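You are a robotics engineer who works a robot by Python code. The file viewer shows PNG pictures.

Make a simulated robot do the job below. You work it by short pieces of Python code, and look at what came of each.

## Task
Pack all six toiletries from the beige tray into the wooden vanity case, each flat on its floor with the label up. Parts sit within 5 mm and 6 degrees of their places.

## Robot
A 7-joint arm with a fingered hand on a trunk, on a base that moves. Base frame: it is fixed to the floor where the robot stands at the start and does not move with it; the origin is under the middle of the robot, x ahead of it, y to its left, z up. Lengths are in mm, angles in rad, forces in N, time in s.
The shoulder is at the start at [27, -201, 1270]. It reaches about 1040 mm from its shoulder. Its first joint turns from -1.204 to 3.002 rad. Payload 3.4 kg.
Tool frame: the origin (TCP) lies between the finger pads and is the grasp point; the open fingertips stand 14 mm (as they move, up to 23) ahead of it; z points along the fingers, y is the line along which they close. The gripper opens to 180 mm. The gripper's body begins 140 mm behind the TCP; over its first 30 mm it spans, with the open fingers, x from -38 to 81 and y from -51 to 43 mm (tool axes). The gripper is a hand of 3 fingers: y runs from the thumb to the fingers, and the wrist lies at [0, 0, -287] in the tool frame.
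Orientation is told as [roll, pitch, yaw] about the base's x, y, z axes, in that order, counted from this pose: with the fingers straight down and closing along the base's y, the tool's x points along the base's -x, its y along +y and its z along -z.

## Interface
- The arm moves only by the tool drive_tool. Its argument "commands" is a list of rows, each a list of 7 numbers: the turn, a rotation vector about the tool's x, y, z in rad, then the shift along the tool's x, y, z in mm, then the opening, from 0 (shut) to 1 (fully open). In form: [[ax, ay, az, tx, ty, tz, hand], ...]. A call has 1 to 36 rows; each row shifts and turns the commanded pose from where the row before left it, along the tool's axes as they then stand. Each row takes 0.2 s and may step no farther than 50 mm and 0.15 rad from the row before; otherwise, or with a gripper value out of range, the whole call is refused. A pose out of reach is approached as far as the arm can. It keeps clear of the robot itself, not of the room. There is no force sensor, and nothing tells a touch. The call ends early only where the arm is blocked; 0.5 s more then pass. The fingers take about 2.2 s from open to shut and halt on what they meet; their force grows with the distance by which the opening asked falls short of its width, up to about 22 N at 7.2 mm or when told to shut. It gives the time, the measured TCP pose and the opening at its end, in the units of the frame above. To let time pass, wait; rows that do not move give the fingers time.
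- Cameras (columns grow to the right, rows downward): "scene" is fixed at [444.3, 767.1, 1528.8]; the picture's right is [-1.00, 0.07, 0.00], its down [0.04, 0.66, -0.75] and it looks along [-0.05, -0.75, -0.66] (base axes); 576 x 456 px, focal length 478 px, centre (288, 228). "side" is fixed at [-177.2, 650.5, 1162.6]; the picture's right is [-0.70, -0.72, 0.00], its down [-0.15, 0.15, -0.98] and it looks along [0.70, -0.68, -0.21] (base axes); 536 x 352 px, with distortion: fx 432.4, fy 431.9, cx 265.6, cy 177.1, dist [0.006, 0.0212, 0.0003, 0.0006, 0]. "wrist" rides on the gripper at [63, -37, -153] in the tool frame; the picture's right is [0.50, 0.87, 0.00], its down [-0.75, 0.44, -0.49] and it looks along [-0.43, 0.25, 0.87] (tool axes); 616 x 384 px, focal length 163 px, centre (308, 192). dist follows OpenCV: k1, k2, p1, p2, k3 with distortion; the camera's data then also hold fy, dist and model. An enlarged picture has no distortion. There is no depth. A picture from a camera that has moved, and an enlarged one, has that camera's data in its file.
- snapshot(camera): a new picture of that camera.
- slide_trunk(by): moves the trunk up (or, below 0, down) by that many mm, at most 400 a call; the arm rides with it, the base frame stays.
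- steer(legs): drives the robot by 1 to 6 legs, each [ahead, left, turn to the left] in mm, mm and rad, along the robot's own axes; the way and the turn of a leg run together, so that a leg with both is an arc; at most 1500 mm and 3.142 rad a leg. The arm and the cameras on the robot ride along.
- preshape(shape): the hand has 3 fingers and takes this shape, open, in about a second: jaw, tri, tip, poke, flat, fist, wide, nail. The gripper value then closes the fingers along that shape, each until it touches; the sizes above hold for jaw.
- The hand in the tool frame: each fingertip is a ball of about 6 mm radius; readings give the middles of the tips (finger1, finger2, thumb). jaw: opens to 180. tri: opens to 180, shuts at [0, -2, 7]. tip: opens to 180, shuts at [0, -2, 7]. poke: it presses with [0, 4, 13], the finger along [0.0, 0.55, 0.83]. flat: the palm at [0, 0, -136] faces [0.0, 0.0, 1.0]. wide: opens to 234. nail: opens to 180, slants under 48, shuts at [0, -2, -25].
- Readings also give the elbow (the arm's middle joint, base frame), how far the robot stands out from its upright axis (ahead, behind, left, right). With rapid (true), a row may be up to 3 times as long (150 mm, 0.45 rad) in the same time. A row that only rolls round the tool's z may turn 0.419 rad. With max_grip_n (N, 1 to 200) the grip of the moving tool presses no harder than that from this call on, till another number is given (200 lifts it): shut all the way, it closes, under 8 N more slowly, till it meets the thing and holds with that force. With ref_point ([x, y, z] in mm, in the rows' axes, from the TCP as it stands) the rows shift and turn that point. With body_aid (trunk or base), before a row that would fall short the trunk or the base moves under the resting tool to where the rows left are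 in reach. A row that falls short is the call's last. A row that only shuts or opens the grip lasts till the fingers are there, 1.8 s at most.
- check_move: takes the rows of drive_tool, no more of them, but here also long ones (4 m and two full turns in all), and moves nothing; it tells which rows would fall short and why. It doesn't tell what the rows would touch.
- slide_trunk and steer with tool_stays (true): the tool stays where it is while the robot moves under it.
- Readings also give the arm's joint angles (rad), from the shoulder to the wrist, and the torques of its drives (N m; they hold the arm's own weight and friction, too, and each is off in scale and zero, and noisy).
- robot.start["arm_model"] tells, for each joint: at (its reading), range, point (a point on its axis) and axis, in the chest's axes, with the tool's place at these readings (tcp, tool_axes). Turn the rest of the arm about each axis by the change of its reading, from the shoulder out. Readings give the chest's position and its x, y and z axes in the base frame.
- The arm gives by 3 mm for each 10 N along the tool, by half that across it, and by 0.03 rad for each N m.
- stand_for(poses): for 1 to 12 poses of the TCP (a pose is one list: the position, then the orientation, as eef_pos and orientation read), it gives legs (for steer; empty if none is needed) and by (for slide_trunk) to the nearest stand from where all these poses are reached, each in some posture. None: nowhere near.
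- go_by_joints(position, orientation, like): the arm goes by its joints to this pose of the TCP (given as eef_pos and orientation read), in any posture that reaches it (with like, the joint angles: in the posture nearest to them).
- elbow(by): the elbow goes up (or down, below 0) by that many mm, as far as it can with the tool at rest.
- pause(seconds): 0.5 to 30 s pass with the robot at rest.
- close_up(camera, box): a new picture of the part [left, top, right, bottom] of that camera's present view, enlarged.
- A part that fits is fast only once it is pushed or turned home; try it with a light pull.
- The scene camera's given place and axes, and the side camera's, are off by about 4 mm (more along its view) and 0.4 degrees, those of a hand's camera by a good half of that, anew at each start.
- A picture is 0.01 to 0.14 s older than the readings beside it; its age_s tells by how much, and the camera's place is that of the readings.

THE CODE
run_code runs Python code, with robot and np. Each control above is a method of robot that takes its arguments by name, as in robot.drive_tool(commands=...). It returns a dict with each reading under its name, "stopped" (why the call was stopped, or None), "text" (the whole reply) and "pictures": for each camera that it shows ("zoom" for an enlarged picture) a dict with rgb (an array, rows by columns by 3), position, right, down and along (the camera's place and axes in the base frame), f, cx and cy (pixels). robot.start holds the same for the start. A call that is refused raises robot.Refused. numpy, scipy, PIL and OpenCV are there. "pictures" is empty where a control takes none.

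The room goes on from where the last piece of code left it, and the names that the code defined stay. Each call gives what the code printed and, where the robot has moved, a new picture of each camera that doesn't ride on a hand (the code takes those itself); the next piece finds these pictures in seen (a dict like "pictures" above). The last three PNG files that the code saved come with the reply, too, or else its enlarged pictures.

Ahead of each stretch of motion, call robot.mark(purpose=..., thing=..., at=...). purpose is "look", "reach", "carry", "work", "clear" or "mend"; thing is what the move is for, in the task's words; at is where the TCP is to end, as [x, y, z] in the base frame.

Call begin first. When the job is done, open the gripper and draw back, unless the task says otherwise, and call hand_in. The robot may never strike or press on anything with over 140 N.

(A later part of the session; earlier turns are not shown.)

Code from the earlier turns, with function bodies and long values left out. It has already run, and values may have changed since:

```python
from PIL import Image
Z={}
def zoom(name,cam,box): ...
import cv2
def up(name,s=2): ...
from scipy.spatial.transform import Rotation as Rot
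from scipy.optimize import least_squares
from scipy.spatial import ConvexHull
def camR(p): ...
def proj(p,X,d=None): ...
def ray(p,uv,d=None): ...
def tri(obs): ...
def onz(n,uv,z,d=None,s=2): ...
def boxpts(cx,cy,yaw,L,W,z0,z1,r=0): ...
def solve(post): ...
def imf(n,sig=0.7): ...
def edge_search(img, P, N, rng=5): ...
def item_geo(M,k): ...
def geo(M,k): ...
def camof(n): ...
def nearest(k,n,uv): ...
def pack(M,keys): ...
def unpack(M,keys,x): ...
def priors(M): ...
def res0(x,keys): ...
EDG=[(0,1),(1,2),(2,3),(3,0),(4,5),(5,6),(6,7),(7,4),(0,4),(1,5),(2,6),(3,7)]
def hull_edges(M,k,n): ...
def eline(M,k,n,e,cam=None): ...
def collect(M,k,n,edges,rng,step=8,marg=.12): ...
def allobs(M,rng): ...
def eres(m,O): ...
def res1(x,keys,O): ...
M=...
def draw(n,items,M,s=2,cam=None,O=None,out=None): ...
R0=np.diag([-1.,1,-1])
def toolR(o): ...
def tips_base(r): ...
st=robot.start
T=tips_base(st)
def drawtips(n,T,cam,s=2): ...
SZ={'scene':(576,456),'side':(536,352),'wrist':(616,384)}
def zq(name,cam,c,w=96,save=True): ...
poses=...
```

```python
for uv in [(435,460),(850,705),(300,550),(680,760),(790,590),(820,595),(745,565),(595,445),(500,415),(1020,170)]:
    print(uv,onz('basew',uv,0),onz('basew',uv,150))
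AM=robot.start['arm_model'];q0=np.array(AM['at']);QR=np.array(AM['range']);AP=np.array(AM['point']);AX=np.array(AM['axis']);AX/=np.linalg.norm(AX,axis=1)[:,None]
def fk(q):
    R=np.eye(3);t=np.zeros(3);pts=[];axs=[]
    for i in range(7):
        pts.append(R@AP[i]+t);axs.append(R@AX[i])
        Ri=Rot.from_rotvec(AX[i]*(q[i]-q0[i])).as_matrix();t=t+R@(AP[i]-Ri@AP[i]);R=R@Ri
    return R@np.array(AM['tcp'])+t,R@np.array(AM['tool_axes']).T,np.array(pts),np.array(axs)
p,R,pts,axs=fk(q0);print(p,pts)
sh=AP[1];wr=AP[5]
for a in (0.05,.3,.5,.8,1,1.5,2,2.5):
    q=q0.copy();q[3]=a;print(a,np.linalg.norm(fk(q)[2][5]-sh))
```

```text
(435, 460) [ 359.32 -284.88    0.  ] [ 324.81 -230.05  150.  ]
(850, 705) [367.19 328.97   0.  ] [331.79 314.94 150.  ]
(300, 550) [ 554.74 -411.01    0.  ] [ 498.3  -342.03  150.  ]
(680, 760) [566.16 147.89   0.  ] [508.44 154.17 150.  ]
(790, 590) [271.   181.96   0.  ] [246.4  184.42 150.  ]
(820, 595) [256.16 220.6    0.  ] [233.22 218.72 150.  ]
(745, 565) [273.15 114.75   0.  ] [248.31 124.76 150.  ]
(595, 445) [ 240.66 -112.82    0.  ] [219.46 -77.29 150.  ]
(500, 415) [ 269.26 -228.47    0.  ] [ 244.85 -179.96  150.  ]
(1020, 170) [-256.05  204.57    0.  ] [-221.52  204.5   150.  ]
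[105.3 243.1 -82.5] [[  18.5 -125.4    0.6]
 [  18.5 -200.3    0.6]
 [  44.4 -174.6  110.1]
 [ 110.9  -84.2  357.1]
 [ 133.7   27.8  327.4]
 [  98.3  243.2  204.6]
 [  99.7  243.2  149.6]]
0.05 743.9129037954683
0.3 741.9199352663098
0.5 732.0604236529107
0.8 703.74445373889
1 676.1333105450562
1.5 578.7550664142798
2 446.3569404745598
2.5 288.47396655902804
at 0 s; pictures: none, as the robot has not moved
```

```python
def Rz(a): return Rot.from_euler('z',a).as_matrix()
def Rt(yaw): return Rz(yaw)@R0
CH=np.array(st['chest axes']).T; CP=np.array(st['chest position'])
def ik(p,R,q,it=60,w0=0.02):
    q=q.copy();mid=QR.mean(1);hw=(QR[:,1]-QR[:,0])/2
    for _ in range(it):
        pp,RR,pts,axs=fk(q)
        e=np.r_[(p-pp)/300,Rot.from_matrix(R@RR.T).as_rotvec()]
        J=np.r_[np.cross(axs,pp-pts).T/300,axs.T]
        Ji=J.T@np.linalg.inv(J@J.T+1e-3*np.eye(6))
        g=-((q-mid)/hw)**3/hw
        dq=Ji@e+(np.eye(7)-Ji@J)@g*w0*10
        q=np.clip(q+dq*min(1,.3/np.abs(dq).max()),QR[:,0],QR[:,1])
    return q,np.linalg.norm(e[:3])*300,np.linalg.norm(e[3:])
def to_chest(p,yaw,stand):
    bx,by,th,dz=stand
    pl=Rz(-th)@(np.array(p)-[bx,by,dz]);return CH.T@(pl-CP),CH.T@Rt(yaw-th)
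tg={'blue':(789,63,98),'bluep':(490,-213,88),'purple':(538,296,83),'purplep':(405,-225,88),'green':(586,-24,139),'greenp':(422,-114,88),'pink':(412,286,19),'pinkp':(446,-240,88),'yellow':(685,228,63),'yellowp':(480,-101,88),'red':(777,274,58),'redp':(463,-157,88)}
for stand in [(70,300,0,-120),(10,220,30,-50),(-10,170,45,0),(-30,130,60,0),(0,130,60,0)]:
    s=(stand[0],stand[1],np.radians(stand[2]),stand[3]);print(stand);q=q0.copy()
    for k,(x,y,a) in tg.items():
        pc,Rc=to_chest((x,y,825 if k[-1]!='p' else 870),np.radians(a),s)
        q,e1,e2=ik(pc,Rc,q,40)
        el=Rz(s[2])@(CH@fk(q)[2][3]+CP)+[s[0],s[1],s[3]]
        print('  ',k.ljust(8),q,round(e1,1),round(e2,2),el.round())
```

```text
(70, 300, 0, -120)
   blue     [ 1.64  0.48 -1.85  0.72 -1.35  1.43  0.08] 0.0 0.0 [ 453.  -49. 1155.]
   bluep    [ 1.49  1.54 -1.44  1.65 -1.57  1.6   0.14] 0.0 0.0 [ 141. -284. 1148.]
   purple   [ 1.63  0.47 -1.72  1.71 -1.55  1.44  1.36] 0.0 0.0 [ 454.  -48. 1158.]
   purplep  [ 1.24  1.78 -1.26  1.84 -1.51  1.52  0.1 ] 0.0 0.0 [  53. -284. 1175.]
   green    [ 1.43  1.11 -1.44  1.63 -1.65  1.56 -0.33] 0.0 0.0 [ 295. -231. 1120.]
   greenp   [ 1.19  1.62 -1.16  2.03 -1.55  1.57  0.44] 0.0 0.0 [ 110. -287. 1157.]
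   pink     [ 1.56  0.53 -1.64  2.09 -1.64  1.51  2.8 ] 0.0 0.0 [ 444.  -69. 1135.]
   pinkp    [ 1.3   1.67 -1.28  1.7  -1.54  1.56  0.07] 0.0 0.0 [  92. -287. 1160.]
   yellow   [ 1.57  0.46 -1.63  1.23 -1.57  1.5   1.24] 0.0 0.0 [ 455.  -44. 1138.]
   yellowp  [ 1.45  1.46 -1.39  1.89 -1.58  1.61  0.46] 0.0 0.0 [ 171. -280. 1144.]
   red      [ 1.55  0.15 -1.6   0.64 -1.57  1.52  1.06] 0.0 0.0 [ 482.   75. 1132.]
   redp     [ 1.36  1.57 -1.32  1.84 -1.57  1.59  0.31] 0.0 0.0 [ 130. -285. 1149.]
(10, 220, 30, -50)
   blue     [ 1.54  1.03 -1.83  0.92 -1.4   1.31  0.25] 0.0 0.0 [ 484. -101. 1199.]
   bluep    [ 1.05  2.11 -1.5   1.82 -1.39  1.11  0.24] 0.0 0.0 [ 183. -313. 1309.]
   purple   [ 1.32  0.9  -1.47  1.73 -1.76  1.48  1.47] 0.0 0.0 [ 495.  -56. 1149.]
   purplep  [ 0.89  2.32 -1.58  2.01 -1.32  0.9   0.16] 0.0 0.0 [ 129. -294. 1373.]
   green    [ 0.66  1.61 -0.95  1.75 -1.6   1.26 -0.17] 0.0 0.0 [ 345. -264. 1221.]
   greenp   [ 0.63  2.19 -1.28  2.18 -1.4   0.85  0.56] 0.0 0.0 [ 206. -280. 1388.]
   pink     [ 1.04  0.88 -1.21  2.09 -1.91  1.67  2.89] 0.0 0.0 [ 475.  -65. 1088.]
   pinkp    [ 0.8   2.24 -1.51  1.88 -1.23  0.89  0.1 ] 0.0 0.0 [ 166. -293. 1372.]
   yellow   [ 1.21  0.92 -1.24  1.32 -1.8   1.53  1.36] 0.0 0.0 [ 487.  -68. 1132.]
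   yellowp  [ 0.74  2.03 -1.22  2.04 -1.44  1.04  0.6 ] 0.0 0.0 [ 238. -294. 1334.]
   red      [ 1.34  0.65 -1.32  0.78 -1.78  1.49  1.19] 0.0 0.0 [ 512.   37. 1146.]
   redp     [ 0.82  2.13 -1.37  2.   -1.38  0.99  0.41] 0.0 0.0 [ 197. -299. 1348.]
(-10, 170, 45, 0)
   blue     [ 1.42  1.28 -1.83  0.96 -1.36  1.19  0.3 ] 0.0 0.0 [ 502. -109. 1237.]
   bluep    [ 0.91  2.27 -1.76  1.87 -1.27  0.77  0.24] 0.0 0.0 [ 249. -301. 1406.]
   purple   [ 1.04  1.08 -1.25  1.71 -1.84  1.44  1.51] 0.0 0.0 [ 509.  -55. 1169.]
   purplep  [ 0.63  2.38 -1.88  2.06 -1.08  0.42  0.05] 0.0 0.0 [ 246. -266. 1475.]
   green    [ 0.28  1.86 -1.01  1.77 -1.38  0.81 -0.13] 0.0 0.0 [ 414. -223. 1353.]
   greenp   [ 0.31  2.28 -1.48  2.2  -1.33  0.37  0.62] 0.0 0.0 [ 329. -218. 1486.]
   pink     [ 0.64  0.99 -0.84  2.06 -2.05  1.67  2.88] 0.0 0.0 [ 476.  -65. 1093.]
   pinkp    [ 0.63  2.33 -1.84  1.94 -0.98  0.49 -0.03] 0.0 0.0 [ 261. -268. 1462.]
   yellow   [-1.1   2.27  0.26  1.36 -0.9   0.78  1.25] 0.0 0.0 [ 527.   13. 1351.]
   yellowp  [ 0.35  2.2  -1.37  2.08 -1.25  0.52  0.59] 0.0 0.0 [ 342. -228. 1461.]
   red      [ 1.11  0.86 -1.02  0.8  -1.91  1.48  1.22] 0.0 0.0 [ 520.   30. 1157.]
   redp     [ 0.55  2.26 -1.61  2.04 -1.22  0.53  0.39] 0.0 0.0 [ 297. -256. 1457.]
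(-30, 130, 60, 0)
   blue     [ 1.45  1.55 -1.94  1.   -1.28  1.14  0.3 ] 0.0 0.0 [ 508. -107. 1252.]
   bluep    [ 0.86  2.44 -2.01  1.89 -1.07  0.59  0.12] 0.0 0.0 [ 283. -268. 1443.]
   purple   [ 0.54  1.29 -0.72  1.74 -1.85  1.44  1.52] 0.0 0.0 [ 514.  -56. 1169.]
   purplep  [ 0.69  2.51 -2.2   2.08 -0.87  0.31 -0.15] 0.0 0.0 [ 272. -243. 1489.]
   green    [ 0.32  2.05 -1.4   1.81 -1.07  0.52 -0.29] 0.0 0.0 [ 447. -158. 1413.]
   greenp   [ 0.37  2.37 -1.85  2.23 -1.04  0.17  0.35] 0.0 0.0 [ 362. -174. 1505.]
   pink     [-0.84  2.33  0.01  2.42  1.06 -0.59  0.64] 0.1 0.0 [ 510.  104. 1417.]
   pinkp    [ 0.57  2.42 -2.18  2.03 -0.41  0.26 -0.54] 0.0 0.0 [ 316. -219. 1492.]
   yellow   [-0.86  2.26 -0.32  1.47 -0.41  0.57  0.97] 0.0 0.0 [ 521.   78. 1396.]
   yellowp  [ 0.39  2.32 -1.73  2.11 -0.97  0.3   0.35] 0.0 0.0 [ 374. -177. 1491.]
   red      [-1.15  2.23  0.02  0.97 -0.39  0.86  0.99] 28.5 0.04 [ 535.  101. 1330.]
   redp     [ 0.54  2.38 -1.93  2.08 -0.9   0.32  0.12] 0.0 0.0 [ 337. -209. 1488.]
(0, 130, 60, 0)
   blue     [ 1.52  1.62 -1.98  1.15 -1.36  1.14  0.39] 0.0 0.0 [ 526. -132. 1255.]
   bluep    [ 0.8   2.47 -2.06  1.96 -1.05  0.5   0.08] 0.0 0.0 [ 307. -260. 1461.]
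   purple   [-0.89  2.15  0.17  1.82 -1.34  0.72  1.63] 0.0 0.0 [ 558.   55. 1375.]
   purplep  [-0.39  2.18 -1.76  2.09 -1.8  -0.58  1.23] 0.0 0.0 [ 512.  -51. 1450.]
   green    [-0.79  2.42 -0.85  1.93 -2.26 -0.32  1.45] 0.0 0.0 [ 529.  102. 1442.]
   greenp   [-0.26  2.33 -1.51  2.28 -1.74 -0.25  1.3 ] 0.0 0.0 [ 483.  -37. 1500.]
   pink     [-0.85  2.5  -0.07  2.46  0.84 -0.46  0.94] 0.1 0.0 [ 516.  159. 1440.]
   pinkp    [ 0.68  2.5  -2.21  2.04 -0.73  0.31 -0.29] 0.0 0.0 [ 309. -241. 1489.]
   yellow   [-0.8   2.23 -0.3   1.55 -0.59  0.55  1.13] 0.0 0.0 [ 550.   62. 1401.]
   yellowp  [ 0.39  2.34 -1.76  2.18 -1.08  0.26  0.44] 0.0 0.0 [ 397. -178. 1496.]
   red      [-1.12  2.18  0.07  1.09 -0.58  0.83  1.13] 0.0 0.0 [ 567.   82. 1332.]
   redp     [ 0.54  2.41 -1.98  2.14 -0.99  0.27  0.17] 0.0 0.0 [ 356. -211. 1494.]
at 0 s; pictures: none, as the robot has not moved
```

```python
def rel(p0,Ra,p1,Rb,h):
    return [*map(float,Rot.from_matrix(Ra.T@Rb).as_rotvec()),*map(float,Ra.T@(np.array(p1)-p0)),float(h)]
def longrows(p,R,way):
    rows=[]
    for p1,R1,h in way: rows.append(rel(p,R,p1,R1,h));p,R=np.array(p1,float),R1
    return rows
stand=(5,220,np.radians(30))
def emu(p,yaw): return Rz(-stand[2])@(np.array(p,float)-[stand[0],stand[1],0]),Rt(np.radians(yaw)-stand[2])
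def W(k,z,h=.4): x,y,a=tg[k];return (*emu((x,y,z),a),h)
p0=np.array(st['eef_pos']);Ra=toolR(st['orientation'])
for seq in (['purple','purplep','blue','bluep'],['purplep','green','greenp','pink','pinkp'],['purplep','yellow','yellowp','red','redp']):
    way=[]
    for k in seq: way+=[W(k,880),W(k,820),W(k,880)]
    try: print(seq,robot.check_move(commands=longrows(p0,Ra,way))['text'])
    except Exception as e: print(e)
Z['w0']=Z['w0']
for uv in [(505,178),(470,200),(490,300),(440,205)]: print(onz('w0',uv,0,None,1))
```

```text
['purple', 'purplep', 'blue', 'bluep'] every row is in reach
fingertips at the last pose, as now bent (base frame): [[118.0, -661.0, 873.0], [206.0, -520.0, 874.0], [284.0, -667.0, 874.0]]
['purplep', 'green', 'greenp', 'pink', 'pinkp'] would fall short: row 1, 2, 3, 4, 5, 6, 7, 8, 9, 10, 11, 12, 13, 14, 15 (row 1: the arm would meet the robot's body; short by 809.0 mm and 0.942 rad; another posture of the arm reaches the last pose; with body_aid the robot looks for a place from which the rows are in reach)
fingertips at the last pose, as now bent (base frame): [[67.0, -663.0, 873.0], [155.0, -522.0, 873.0], [233.0, -668.0, 874.0]]
['purplep', 'yellow', 'yellowp', 'red', 'redp'] would fall short: row 1, 2, 3, 4, 5, 6, 7, 8, 9, 10, 11, 12, 13, 14, 15 (row 1: the arm would meet the robot's body; short by 809.0 mm and 0.942 rad; another posture of the arm reaches the last pose; with body_aid the robot looks for a place from which the rows are in reach)
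fingertips at the last pose, as now bent (base frame): [[123.0, -599.0, 873.0], [211.0, -458.0, 874.0], [289.0, -605.0, 874.0]]
[-303.64 2041.      0.  ]
[  -1.54 1983.39    0.  ]
[ 951.91 3876.22    0.  ]
[ 182.23 1780.74    0.  ]
at 0 s; pictures: scene, side
```

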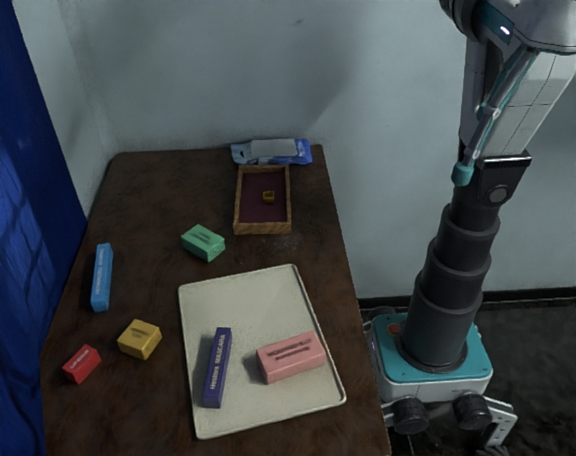

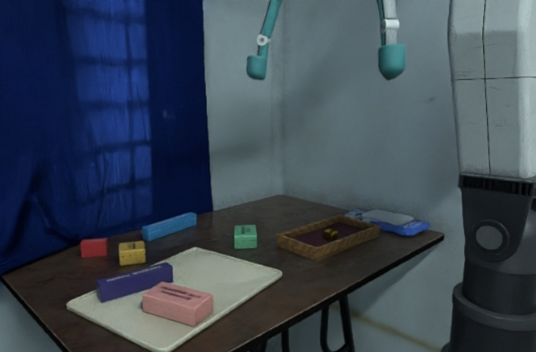

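```python
for seq in (['purplep','green','greenp','pink','pinkp'],['purplep','yellow','yellowp','red','redp']):
    way=[W('purple',880)]
    for k in seq: way+=[W(k,880),W(k,820),W(k,880)]
    try: print(seq,robot.check_move(commands=longrows(p0,Ra,way))['text'])
    except Exception as e: print(e)
# wrist zooms from the start pose, for calibration
def zat(name,cam,X,w=None,save=True,base=None):
    p=base or robot.snapshot(camera=cam)['pictures'][cam]
    u,_=proj(p,X);return zq(name,cam,u[0],w or {'scene':96,'side':90,'wrist':103}[cam],save)
zat('pink_w0','wrist',[470,290,800]);zat('red_w0','wrist',[730,250,800]);zat('case_w0','wrist',[448,-215,800]);
```

```text
['purplep', 'green', 'greenp', 'pink', 'pinkp'] every row is in reach
fingertips at the last pose, as now bent (base frame): [[67.0, -663.0, 873.0], [155.0, -522.0, 873.0], [233.0, -668.0, 873.0]]
['purplep', 'yellow', 'yellowp', 'red', 'redp'] every row is in reach
fingertips at the last pose, as now bent (base frame): [[123.0, -599.0, 873.0], [211.0, -458.0, 874.0], [289.0, -605.0, 874.0]]
at 0 s; pictures: scene, side, pink_w0_u.png, red_w0_u.png, case_w0_u.png
```

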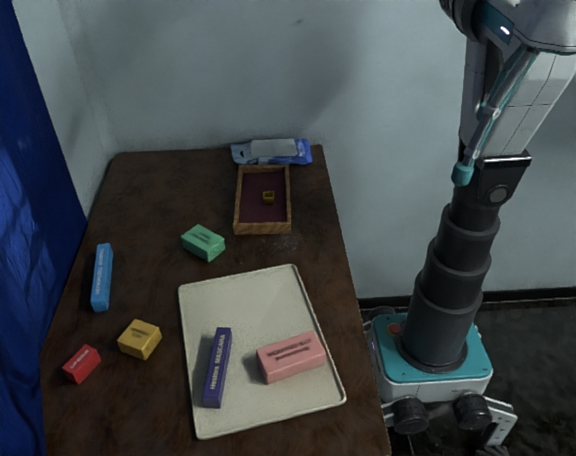

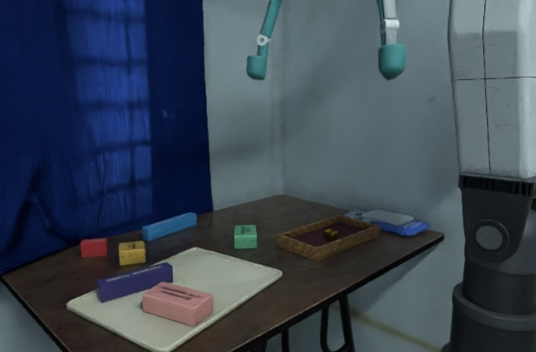

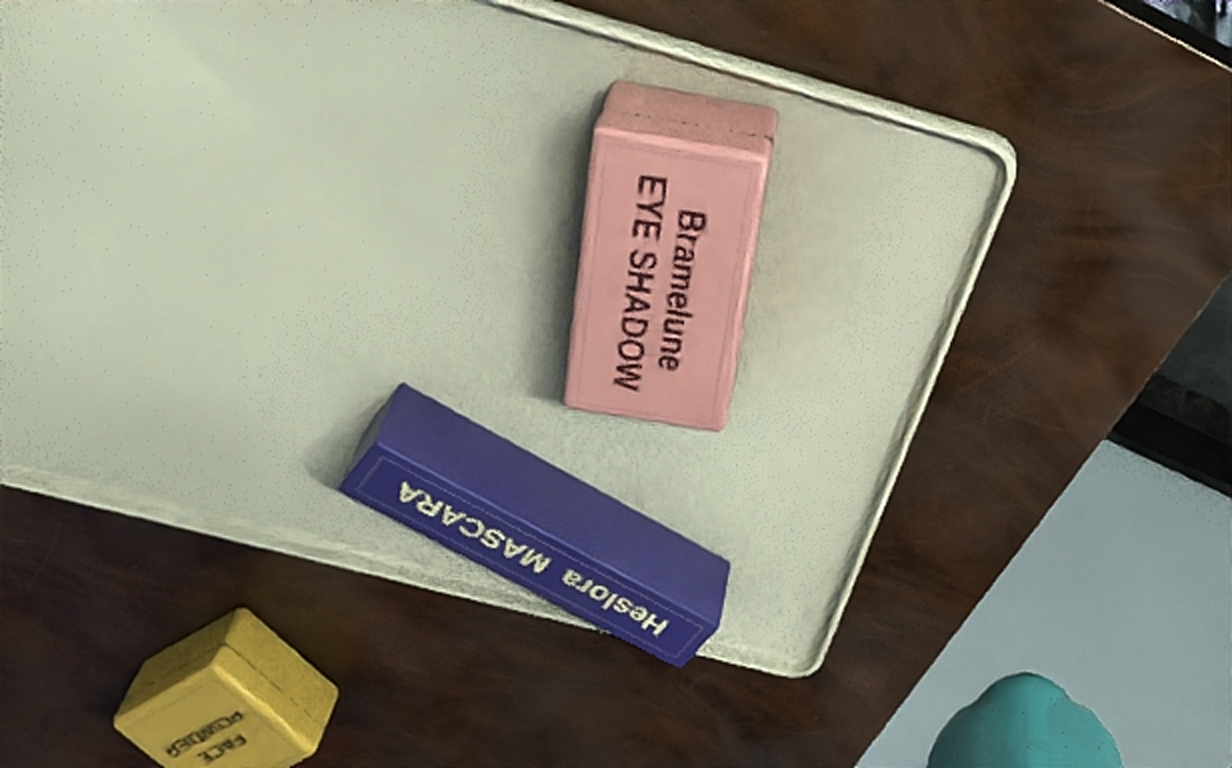

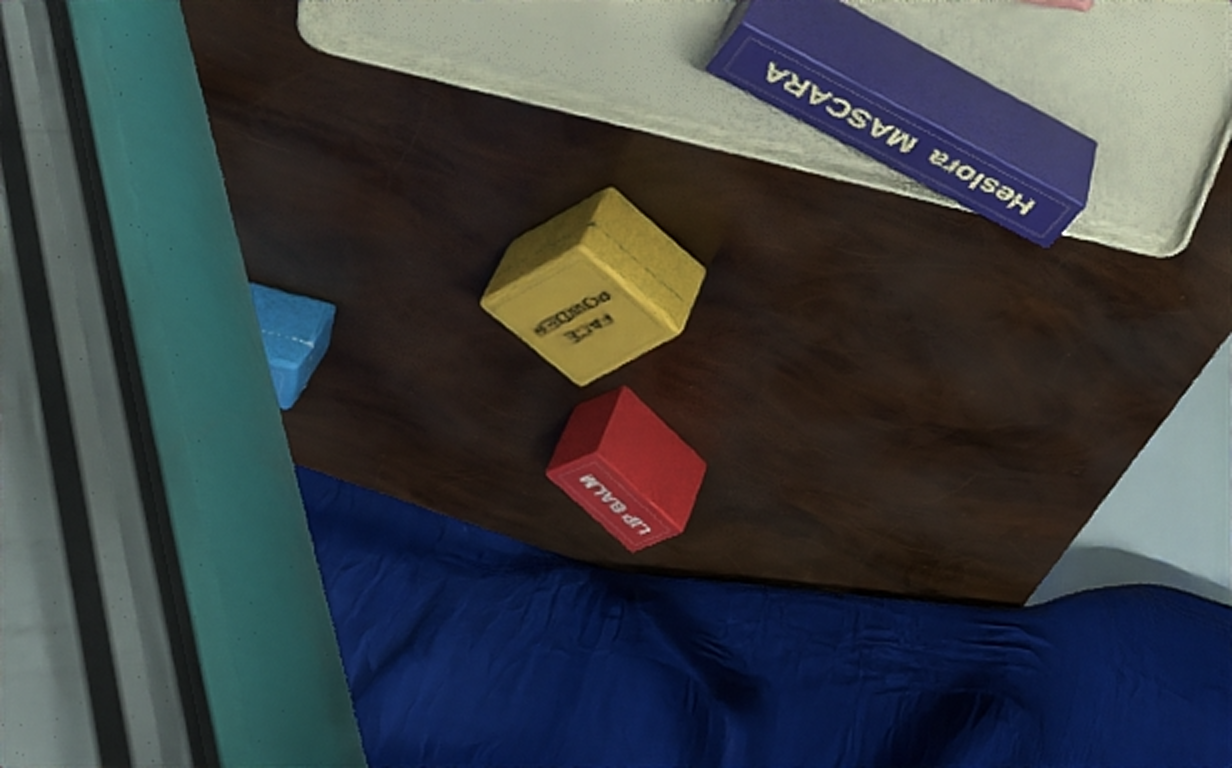

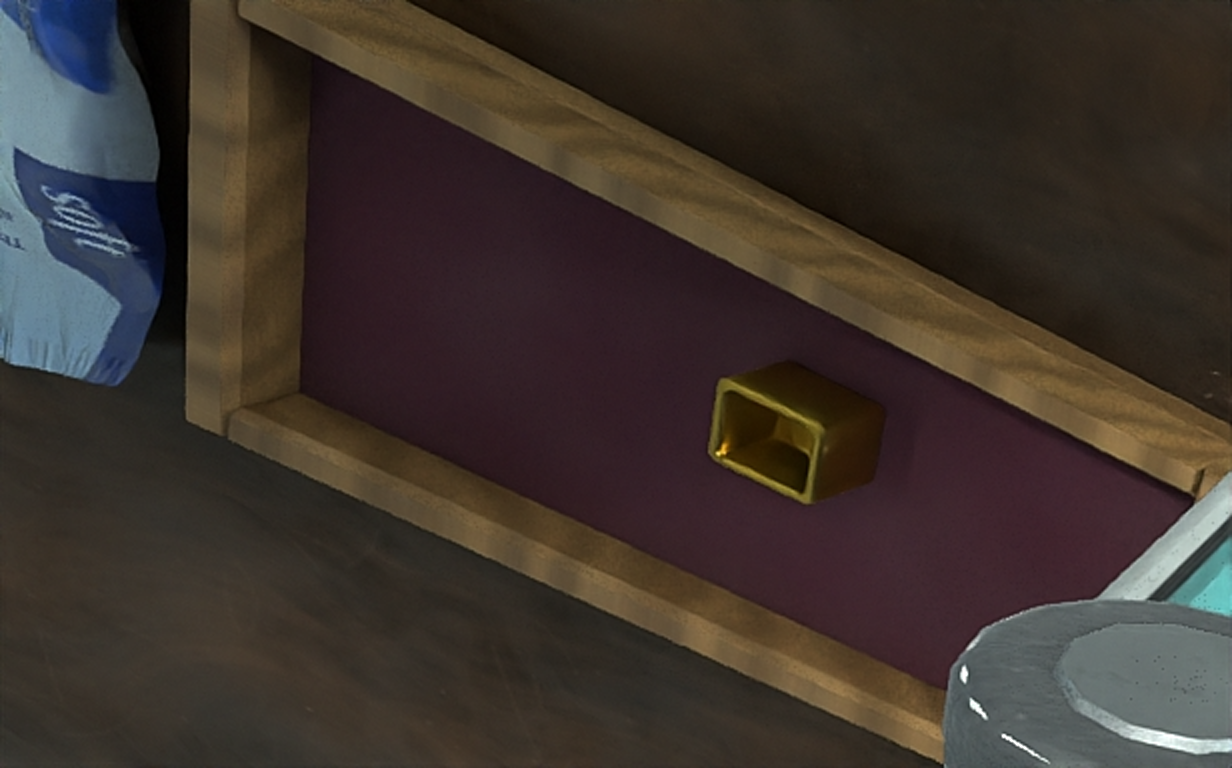

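```python
for uv in [(200,0),(55,385),(75,600),(100,910)]: print(onz('red_sc',uv,778,M['scene']))
for uv in [(350,0),(15,910),(322,0),(0,780)]: print(onz('blue_sc',uv,778,M['scene']))
for uv in [(300,465),(580,565),(800,585),(1025,605)]: print(onz('red_w0',uv,778))
zq('curt','scene',(110,230),400);zq('curtw','wrist',(230,290),260)
```

```text
[867.29 173.22 778.  ]
[867.37 244.65 778.  ]
[852.64 282.06 778.  ]
[833.5  331.99 778.  ]
[867.62 -73.72 778.  ]
[866.52 146.3  778.  ]
[873.01 -74.1  778.  ]
[877.18 118.23 778.  ]
[871.22 152.72 778.  ]
[874.69 276.05 778.  ]
[839.33 364.61 778.  ]
[802.3  456.51 778.  ]
at 0 s; pictures: curt_u.png, curtw_u.png
```

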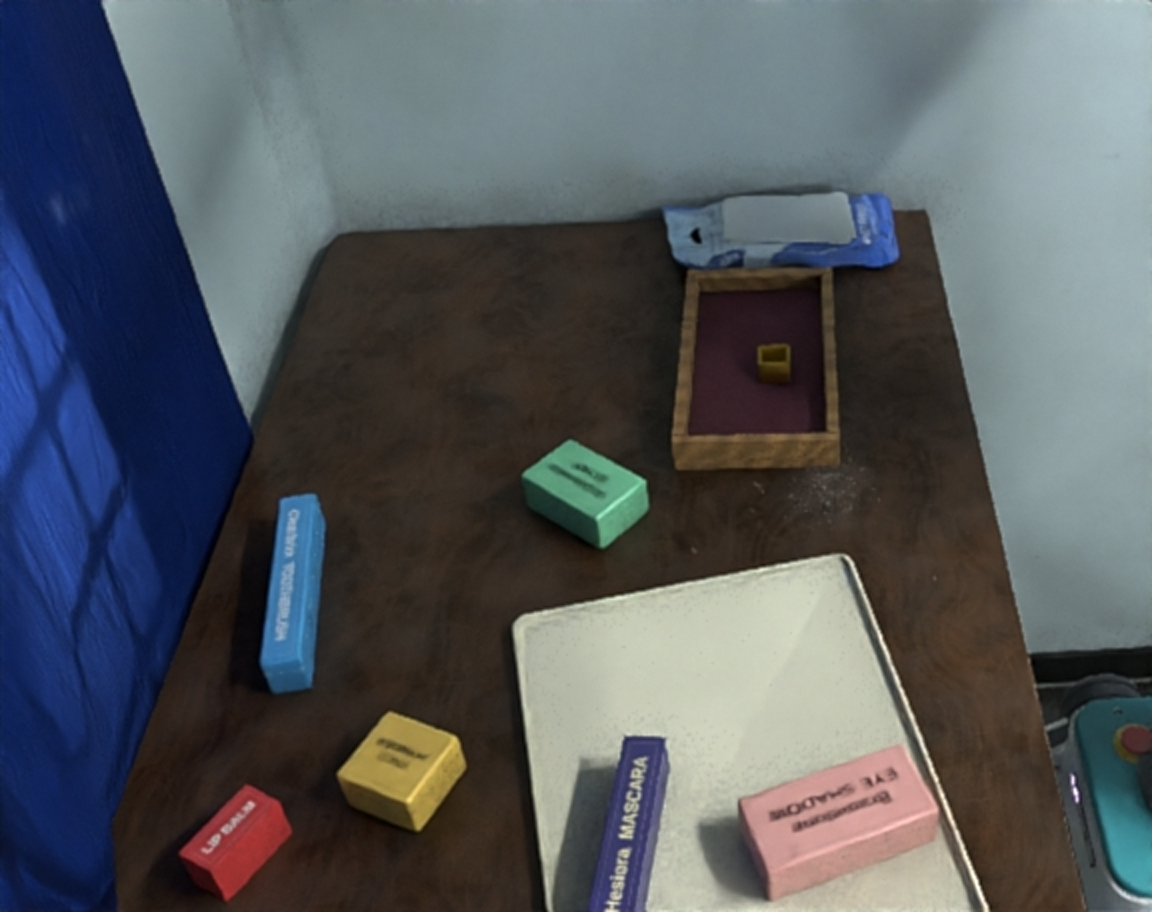

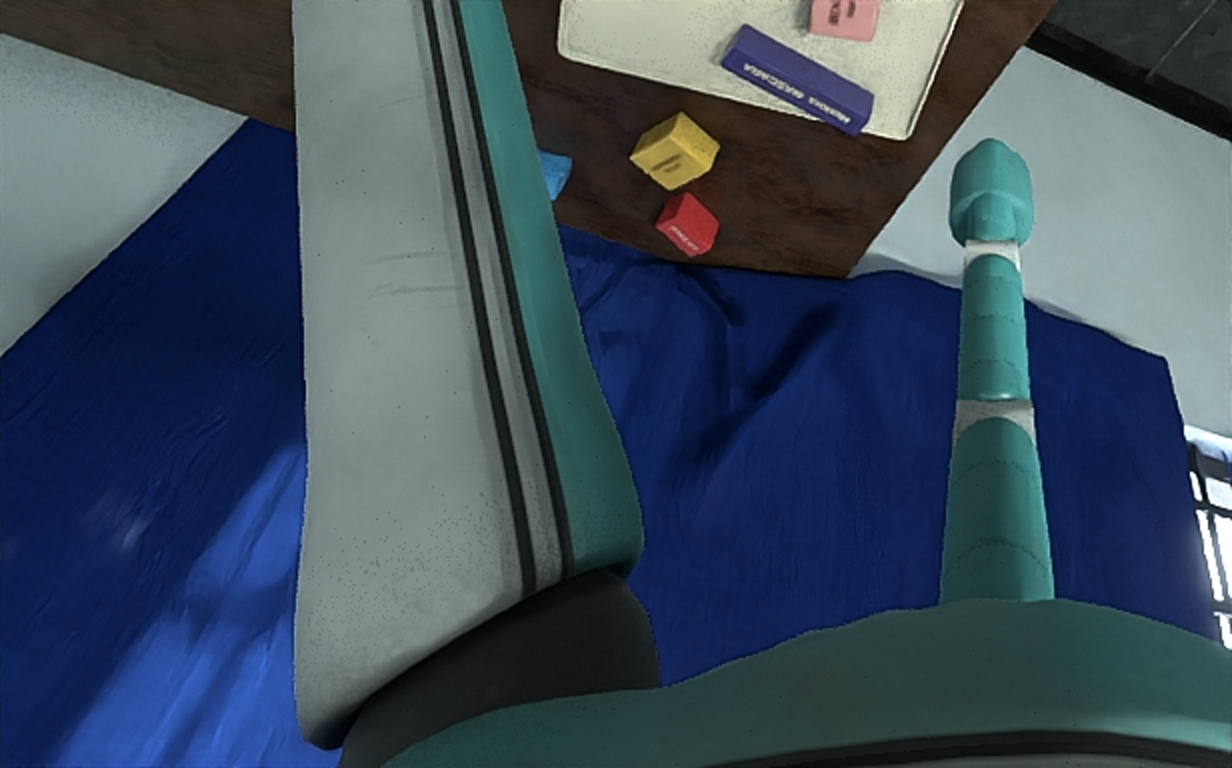

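```python
robot.mark(purpose='reach',thing='mascara',at=[538,296,815])
r=robot.steer(legs=[[62.0,213.0,0.524]]);print(r['text']);cur=r
```

```text
time: 2.5
eef_pos: [-17.4, 486.1, 1183.9]
orientation: [0.0, 0.002, 0.524]
finger_gap: 179.8
shape: jaw
fingertips: [[82.9, 47.6, 6.9], [-83.6, 47.8, 8.1], [-0.5, -96.2, 6.9]]
joint angles: [2.908, -0.223, -1.819, 1.831, -0.225, 1.042, 3.009]
joint torques: [5.43, 12.11, 1.95, -7.92, 0.8, -0.03, -0.03]
elbow: [159.4, 210.7, 1623.5]
trunk travel left (down, up): [-376.0, 167.0]
robot x, y, heading: [5.9, 220.0, 0.524]
stands out: [279.0, 283.0, 299.0, 272.0]
chest position: [13.3, 224.6, 1269.2]
chest axes: [[0.8661, 0.4993, -0.0248], [-0.4995, 0.8663, 0.0003], [0.0216, 0.0121, 0.9997]]
at 3 s; pictures: scene, side
```

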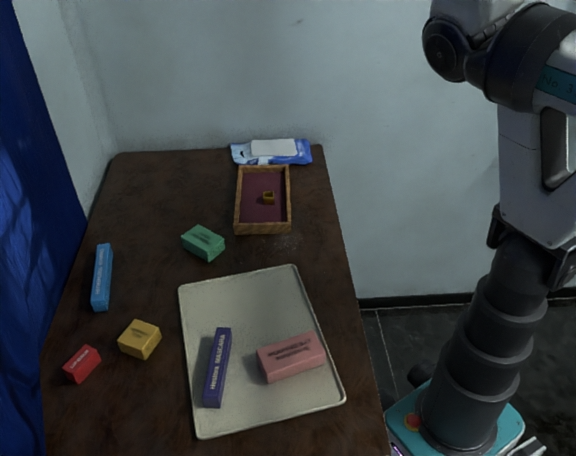

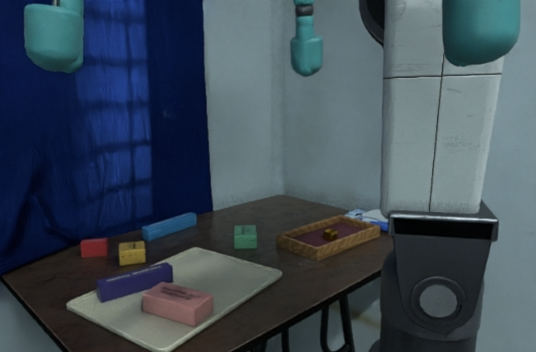

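```python
def pose(r): return np.array(r['eef_pos'],float),toolR(r['orientation'])
def bez(C,t):
    C=[np.array(c,float)[None]+0*t[:,None] for c in C]
    while len(C)>1: C=[a*(1-t[:,None])+b*t[:,None] for a,b in zip(C,C[1:])]
    return C[0]
HAND=1.0
def path_rows(ctrl,R1,h1=None,vmax=44,rs=(0,1),hs=(0,1),start=None,amax=16):
    p,R=start or pose(cur);h0=HAND;h1=h0 if h1 is None else h1
    P=bez([p]+list(ctrl),np.linspace(0,1,400));s=np.r_[0,np.cumsum(np.linalg.norm(np.diff(P,axis=0),axis=1))];L=s[-1]
    rv=Rot.from_matrix(R.T@R1).as_rotvec()
    for n in range(1,37):
        v=np.array([min(vmax,amax*(i+.7),amax*(n-i-.3)) for i in range(n)],float)
        if v.sum()<L: continue
        f=np.cumsum(v)/v.sum()
        g=np.clip((np.arange(1,n+1)/n-rs[0])/(rs[1]-rs[0]),0,1);g=.5*g+.5*g*g*(3-2*g)
        if np.diff(np.r_[0,g]).max()*np.linalg.norm(rv)<.145:break
    else: raise Exception('too long')
    hh=np.clip((np.arange(1,n+1)/n-hs[0])/(hs[1]-hs[0]),0,1)
    way=[(np.array([np.interp(fi*L,s,P[:,j]) for j in range(3)]),R@Rot.from_rotvec(rv*gi).as_matrix(),h0+(h1-h0)*hi) for fi,gi,hi in zip(f,g,hh)]
    return longrows(p,R,way),way
def run(rows,**kw):
    global cur,HAND
    cur=robot.drive_tool(commands=rows,**kw);HAND=rows[-1][6]
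    print('t',cur['time'],'stopped',cur['stopped'],'pos',cur['eef_pos'],'ori',np.degrees(cur['orientation']),'gap',cur['finger_gap'],'\n tips',cur['fingertips'],'\n q',cur['joint angles'],'elbow',cur['elbow'])
    return cur
def go(ctrl,R1,h1=None,check=True,grip=None,**kw):
    rows,way=path_rows(ctrl,R1,h1,**kw)
    if check:
        t=robot.check_move(commands=rows)['text']
        if not t.startswith('every'): print(t);return None
    return run(rows,**({'max_grip_n':grip} if grip else {}))
m=M['purple'];yaw=m[2]+np.pi;Rg=Rt(yaw)
pg=np.array([m[0],m[1],855])+Rg@[0,7,0]
print(pg,np.degrees(yaw))
go([[250,470,1150],pg+[0,0,200],pg],Rg,0.36,hs=(.1,.8));
```

```text
[531.46 297.09 855.  ] 82.84685434135343
t 7.6 stopped None pos [529.5, 297.7, 856.6] ori [ 0.    0.06 82.74] gap 63.9 
 tips [[32.4, 18.7, 7.1], [-33.5, 18.8, 7.0], [-0.2, -38.5, 7.5]] 
 q [1.798, 0.785, -2.183, 1.73, -1.497, 1.093, 1.532] elbow [505.8, -15.4, 1311.0]
at 8 s; pictures: scene, side
```

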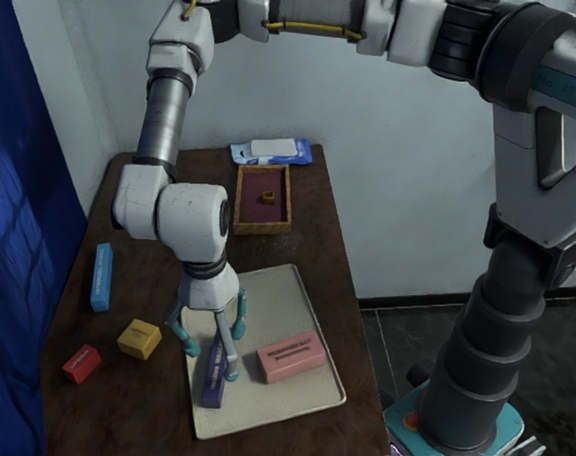

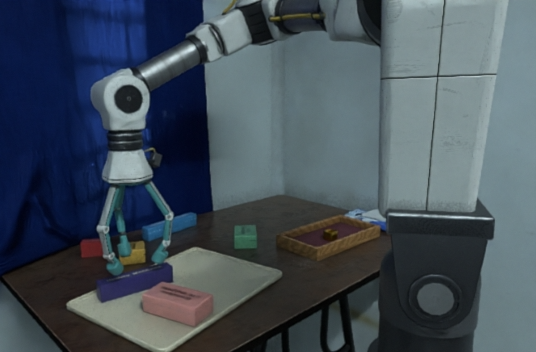

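```python
RD={}
def shot(name,cam,X,w=None,save=True):
    p=zat(name,cam,X,w,save);RD[name]=cur;return p
for n in('pink_w0','red_w0','case_w0','fw2','f1','f2'):RD[n]=st
pw=robot.snapshot(camera='wrist')['pictures']['wrist'];Image.fromarray(pw['rgb']).save('w1.png')
shot('purple_w1','wrist',[538,296,800],200)
shot('pink_w1','wrist',[412,286,800],130)
shot('yellow_w1','wrist',[730,250,800],160)
shot('h_sd1','side',[532,296,850],100)
shot('h_sc1','scene',[532,296,840],120)
T=tips_base(cur);drawtips('h_sd1',T,M['side']);drawtips('h_sc1',T,M['scene']);drawtips('purple_w1',T,None)
```

```text
h_sd1 [[757.39 357.97]
 [384.12 451.85]
 [458.84 305.38]] [5.7  5.99 5.53]
h_sc1 [[740.95 269.8 ]
 [684.81 594.65]
 [387.16 410.56]] [5.61 5.97 5.76]
purple_w1 [[844.26 398.11]
 [646.89 680.19]
 [450.   394.76]] [5.99 5.14 5.99]
at 8 s; pictures: h_sd1_d.png, h_sc1_d.png, purple_w1_d.png
```

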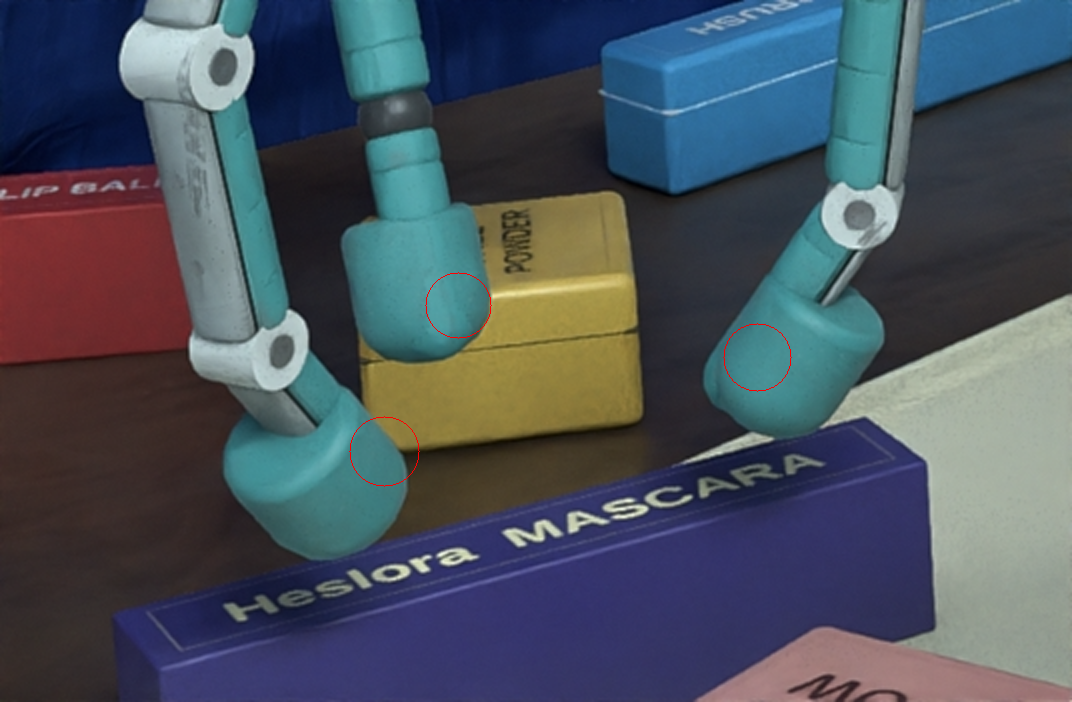

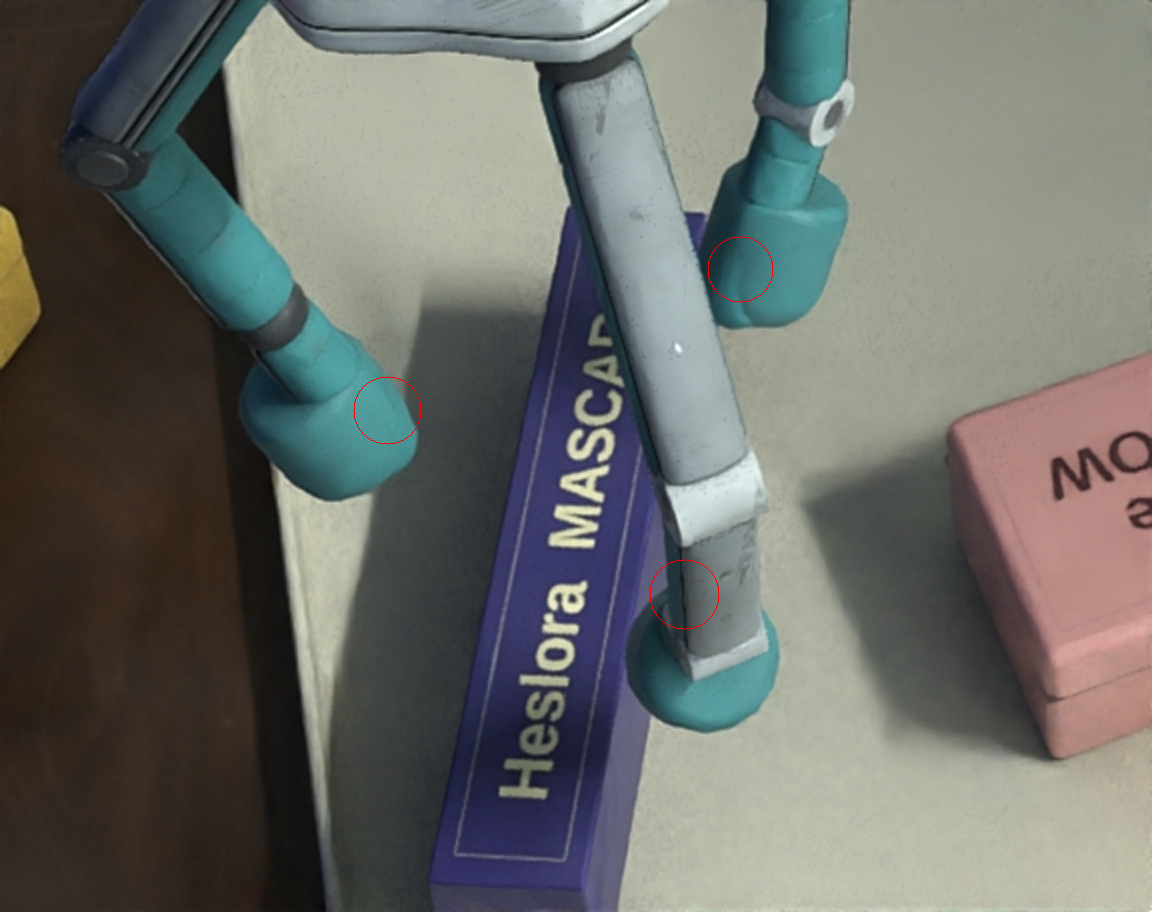

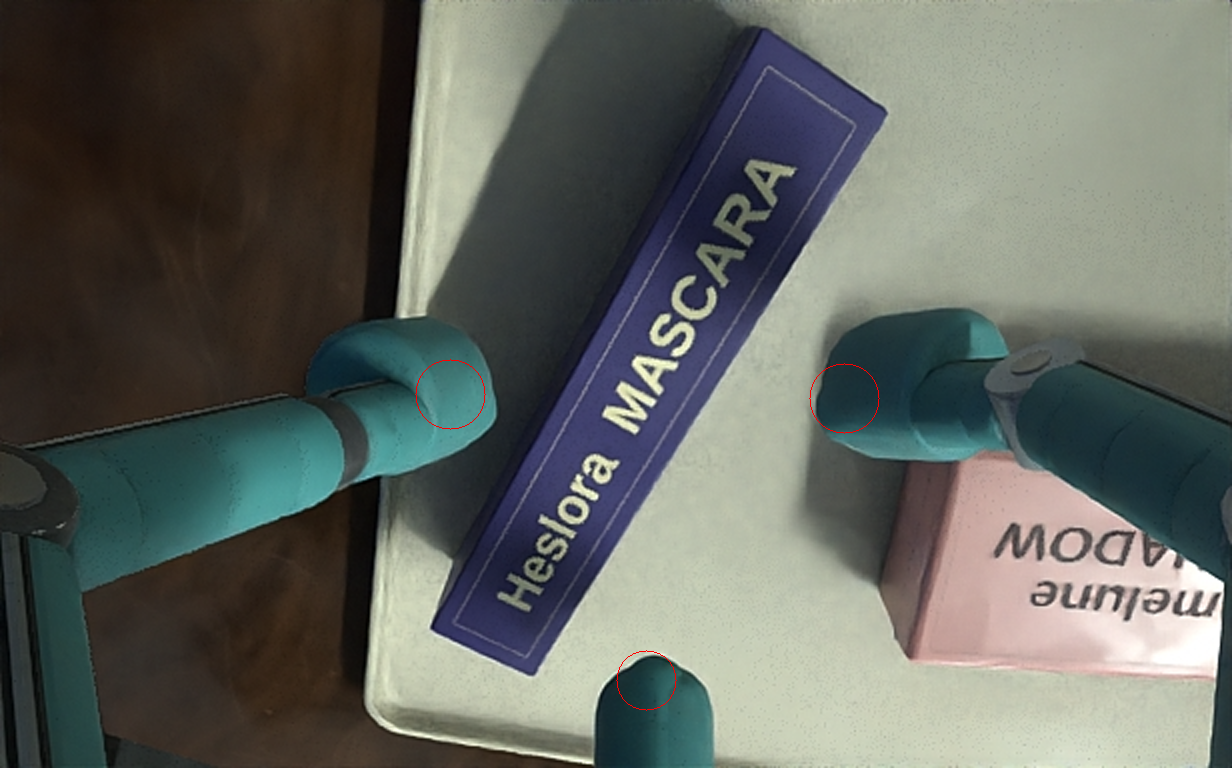

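```python
M['wrist']=np.zeros(6)
def camd(M,n):
    if '_sc' in n: return M['scene']
    if '_sd' in n: return M['side']
    k='P'+n.split('_w')[-1]
    return M['wrist']+M.get(k,0)
M['P0']=np.zeros(6);M['P1']=np.zeros(6)
GEO={}   # extra geometry hooks
def geo2(M,k):
    if k in GEO: return GEO[k](M)
    return geo(M,k)
def hull_edges(M,k,n):
    P,r=geo2(M,k);u,_=proj(Z[n],P,camd(M,n));h=ConvexHull(u).vertices
    return [(h[i],h[(i+1)%len(h)]) for i in range(len(h))]
def elines(M,k,n,edges):
    P,r=geo2(M,k);p=Z[n];u,dep=proj(p,P,camd(M,n));out=[]
    xy=(u-[p['cx'],p['cy']])/p['f']
    for e in edges:
        i,j=e;t=u[j]-u[i];t=t/np.hypot(*t);N=np.array([t[1],-t[0]])
        out.append((u[i]+N*r*p['f']/dep[i]*np.sqrt(1+(xy[i]@N)**2),u[j]+N*r*p['f']/dep[j]*np.sqrt(1+(xy[j]@N)**2),N))
    return out
def eline(M,k,n,e,cam=None): return elines(M,k,n,[e])[0]
def eres(m,O):
    G={}
    for i,(k,n,e,P) in enumerate(O):G.setdefault((k,n),[]).append(i)
    r=[None]*len(O)
    for (k,n),idx in G.items():
        for i,(a,b,_) in zip(idx,elines(m,k,n,[O[i][2] for i in idx])):
            t=(b-a)/np.hypot(*(b-a));r[i]=(O[i][3]-a)@np.array([t[1],-t[0]])
    return r
def fingermask(n):
    hsv=cv2.cvtColor(Z[n]['rgb'],cv2.COLOR_RGB2HSV)
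    m=((hsv[...,0]>=84)&(hsv[...,0]<=96)&(hsv[...,1]>70)).astype(np.uint8)
    m=cv2.morphologyEx(m,cv2.MORPH_OPEN,np.ones((5,5),np.uint8))
    return cv2.dilate(m,np.ones((13,13),np.uint8))>0
def collect2(M,k,n,edges=None,rng=4,step=6,marg=.1):
    O=collect(M,k,n,edges or hull_edges(M,k,n),rng,step,marg);fm=fingermask(n);out=[]
    for k,n,e,P in O:
        g=~fm[P[:,1].astype(int),P[:,0].astype(int)]
        if g.sum()>1:out.append((k,n,e,P[g]))
    return out
def priors(M,keys):
    r=[]
    for c in keys:
        if c in('scene','side'): r+=list(M[c]/np.array([3,3,5,.005,.005,.005]))
        elif c=='wrist': r+=list(M[c]/np.array([1.6,1.6,2.5,.003,.003,.003]))
        elif c[0]=='P': r+=list(M[c]/np.array([.4,.4,.4,.0015,.0015,.0015]))
    return np.array(r)
def fit(M,keys,O,w=1.5,extra=None,nfev=25):
    x0=pack(M,keys)
    def f(x):
        m=unpack(M,keys,x)
        r=np.concatenate(eres(m,O));r=np.sign(r)*np.sqrt(np.log1p((r/.6)**2))*.6
        return np.concatenate([r,priors(m,keys)*w,(x-x0)*1e-2,extra(m) if extra else []])
    s=least_squares(f,x0,x_scale='jac',max_nfev=nfev);m=unpack(M,keys,s.x)
    print('med',np.median(np.abs(np.concatenate(eres(m,O)))).round(2),end='; ');return m
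def draw(n,items,M,O=None,s=2):
    im=cv2.resize(Z[n]['rgb'],None,fx=s,fy=s,interpolation=cv2.INTER_CUBIC)
    for k in items:
        for a,b,N in elines(M,k,n,hull_edges(M,k,n) if k!='inner' else EDG):
            cv2.line(im,tuple(np.clip((a*s-.5)*16,-1e6,1e6).astype(int)),tuple(np.clip((b*s-.5)*16,-1e6,1e6).astype(int)),(255,255,255),1,cv2.LINE_AA,4)
    for k,nn,e,P in (O or []):
        if nn==n:
            for p in P: cv2.circle(im,tuple((p*s).astype(int)),2,(255,0,0),-1)
    Image.fromarray(im).save(n+'_d.png')
O0=[o for o in allobs(M,3) if o[0]!='post']
WL=[('purple','purple_w1'),('pink','pink_w1'),('yellow','yellow_w1'),('red','yellow_w1'),('pink','pink_w0'),('purple','pink_w0'),('yellow','red_w0'),('red','red_w0'),('case','case_w0')]
for k,n in WL[:3]: draw(n,[a for a,b in WL if b==n],M)
```

```text
at 8 s; pictures: purple_w1_d.png, pink_w1_d.png, yellow_w1_d.png
```

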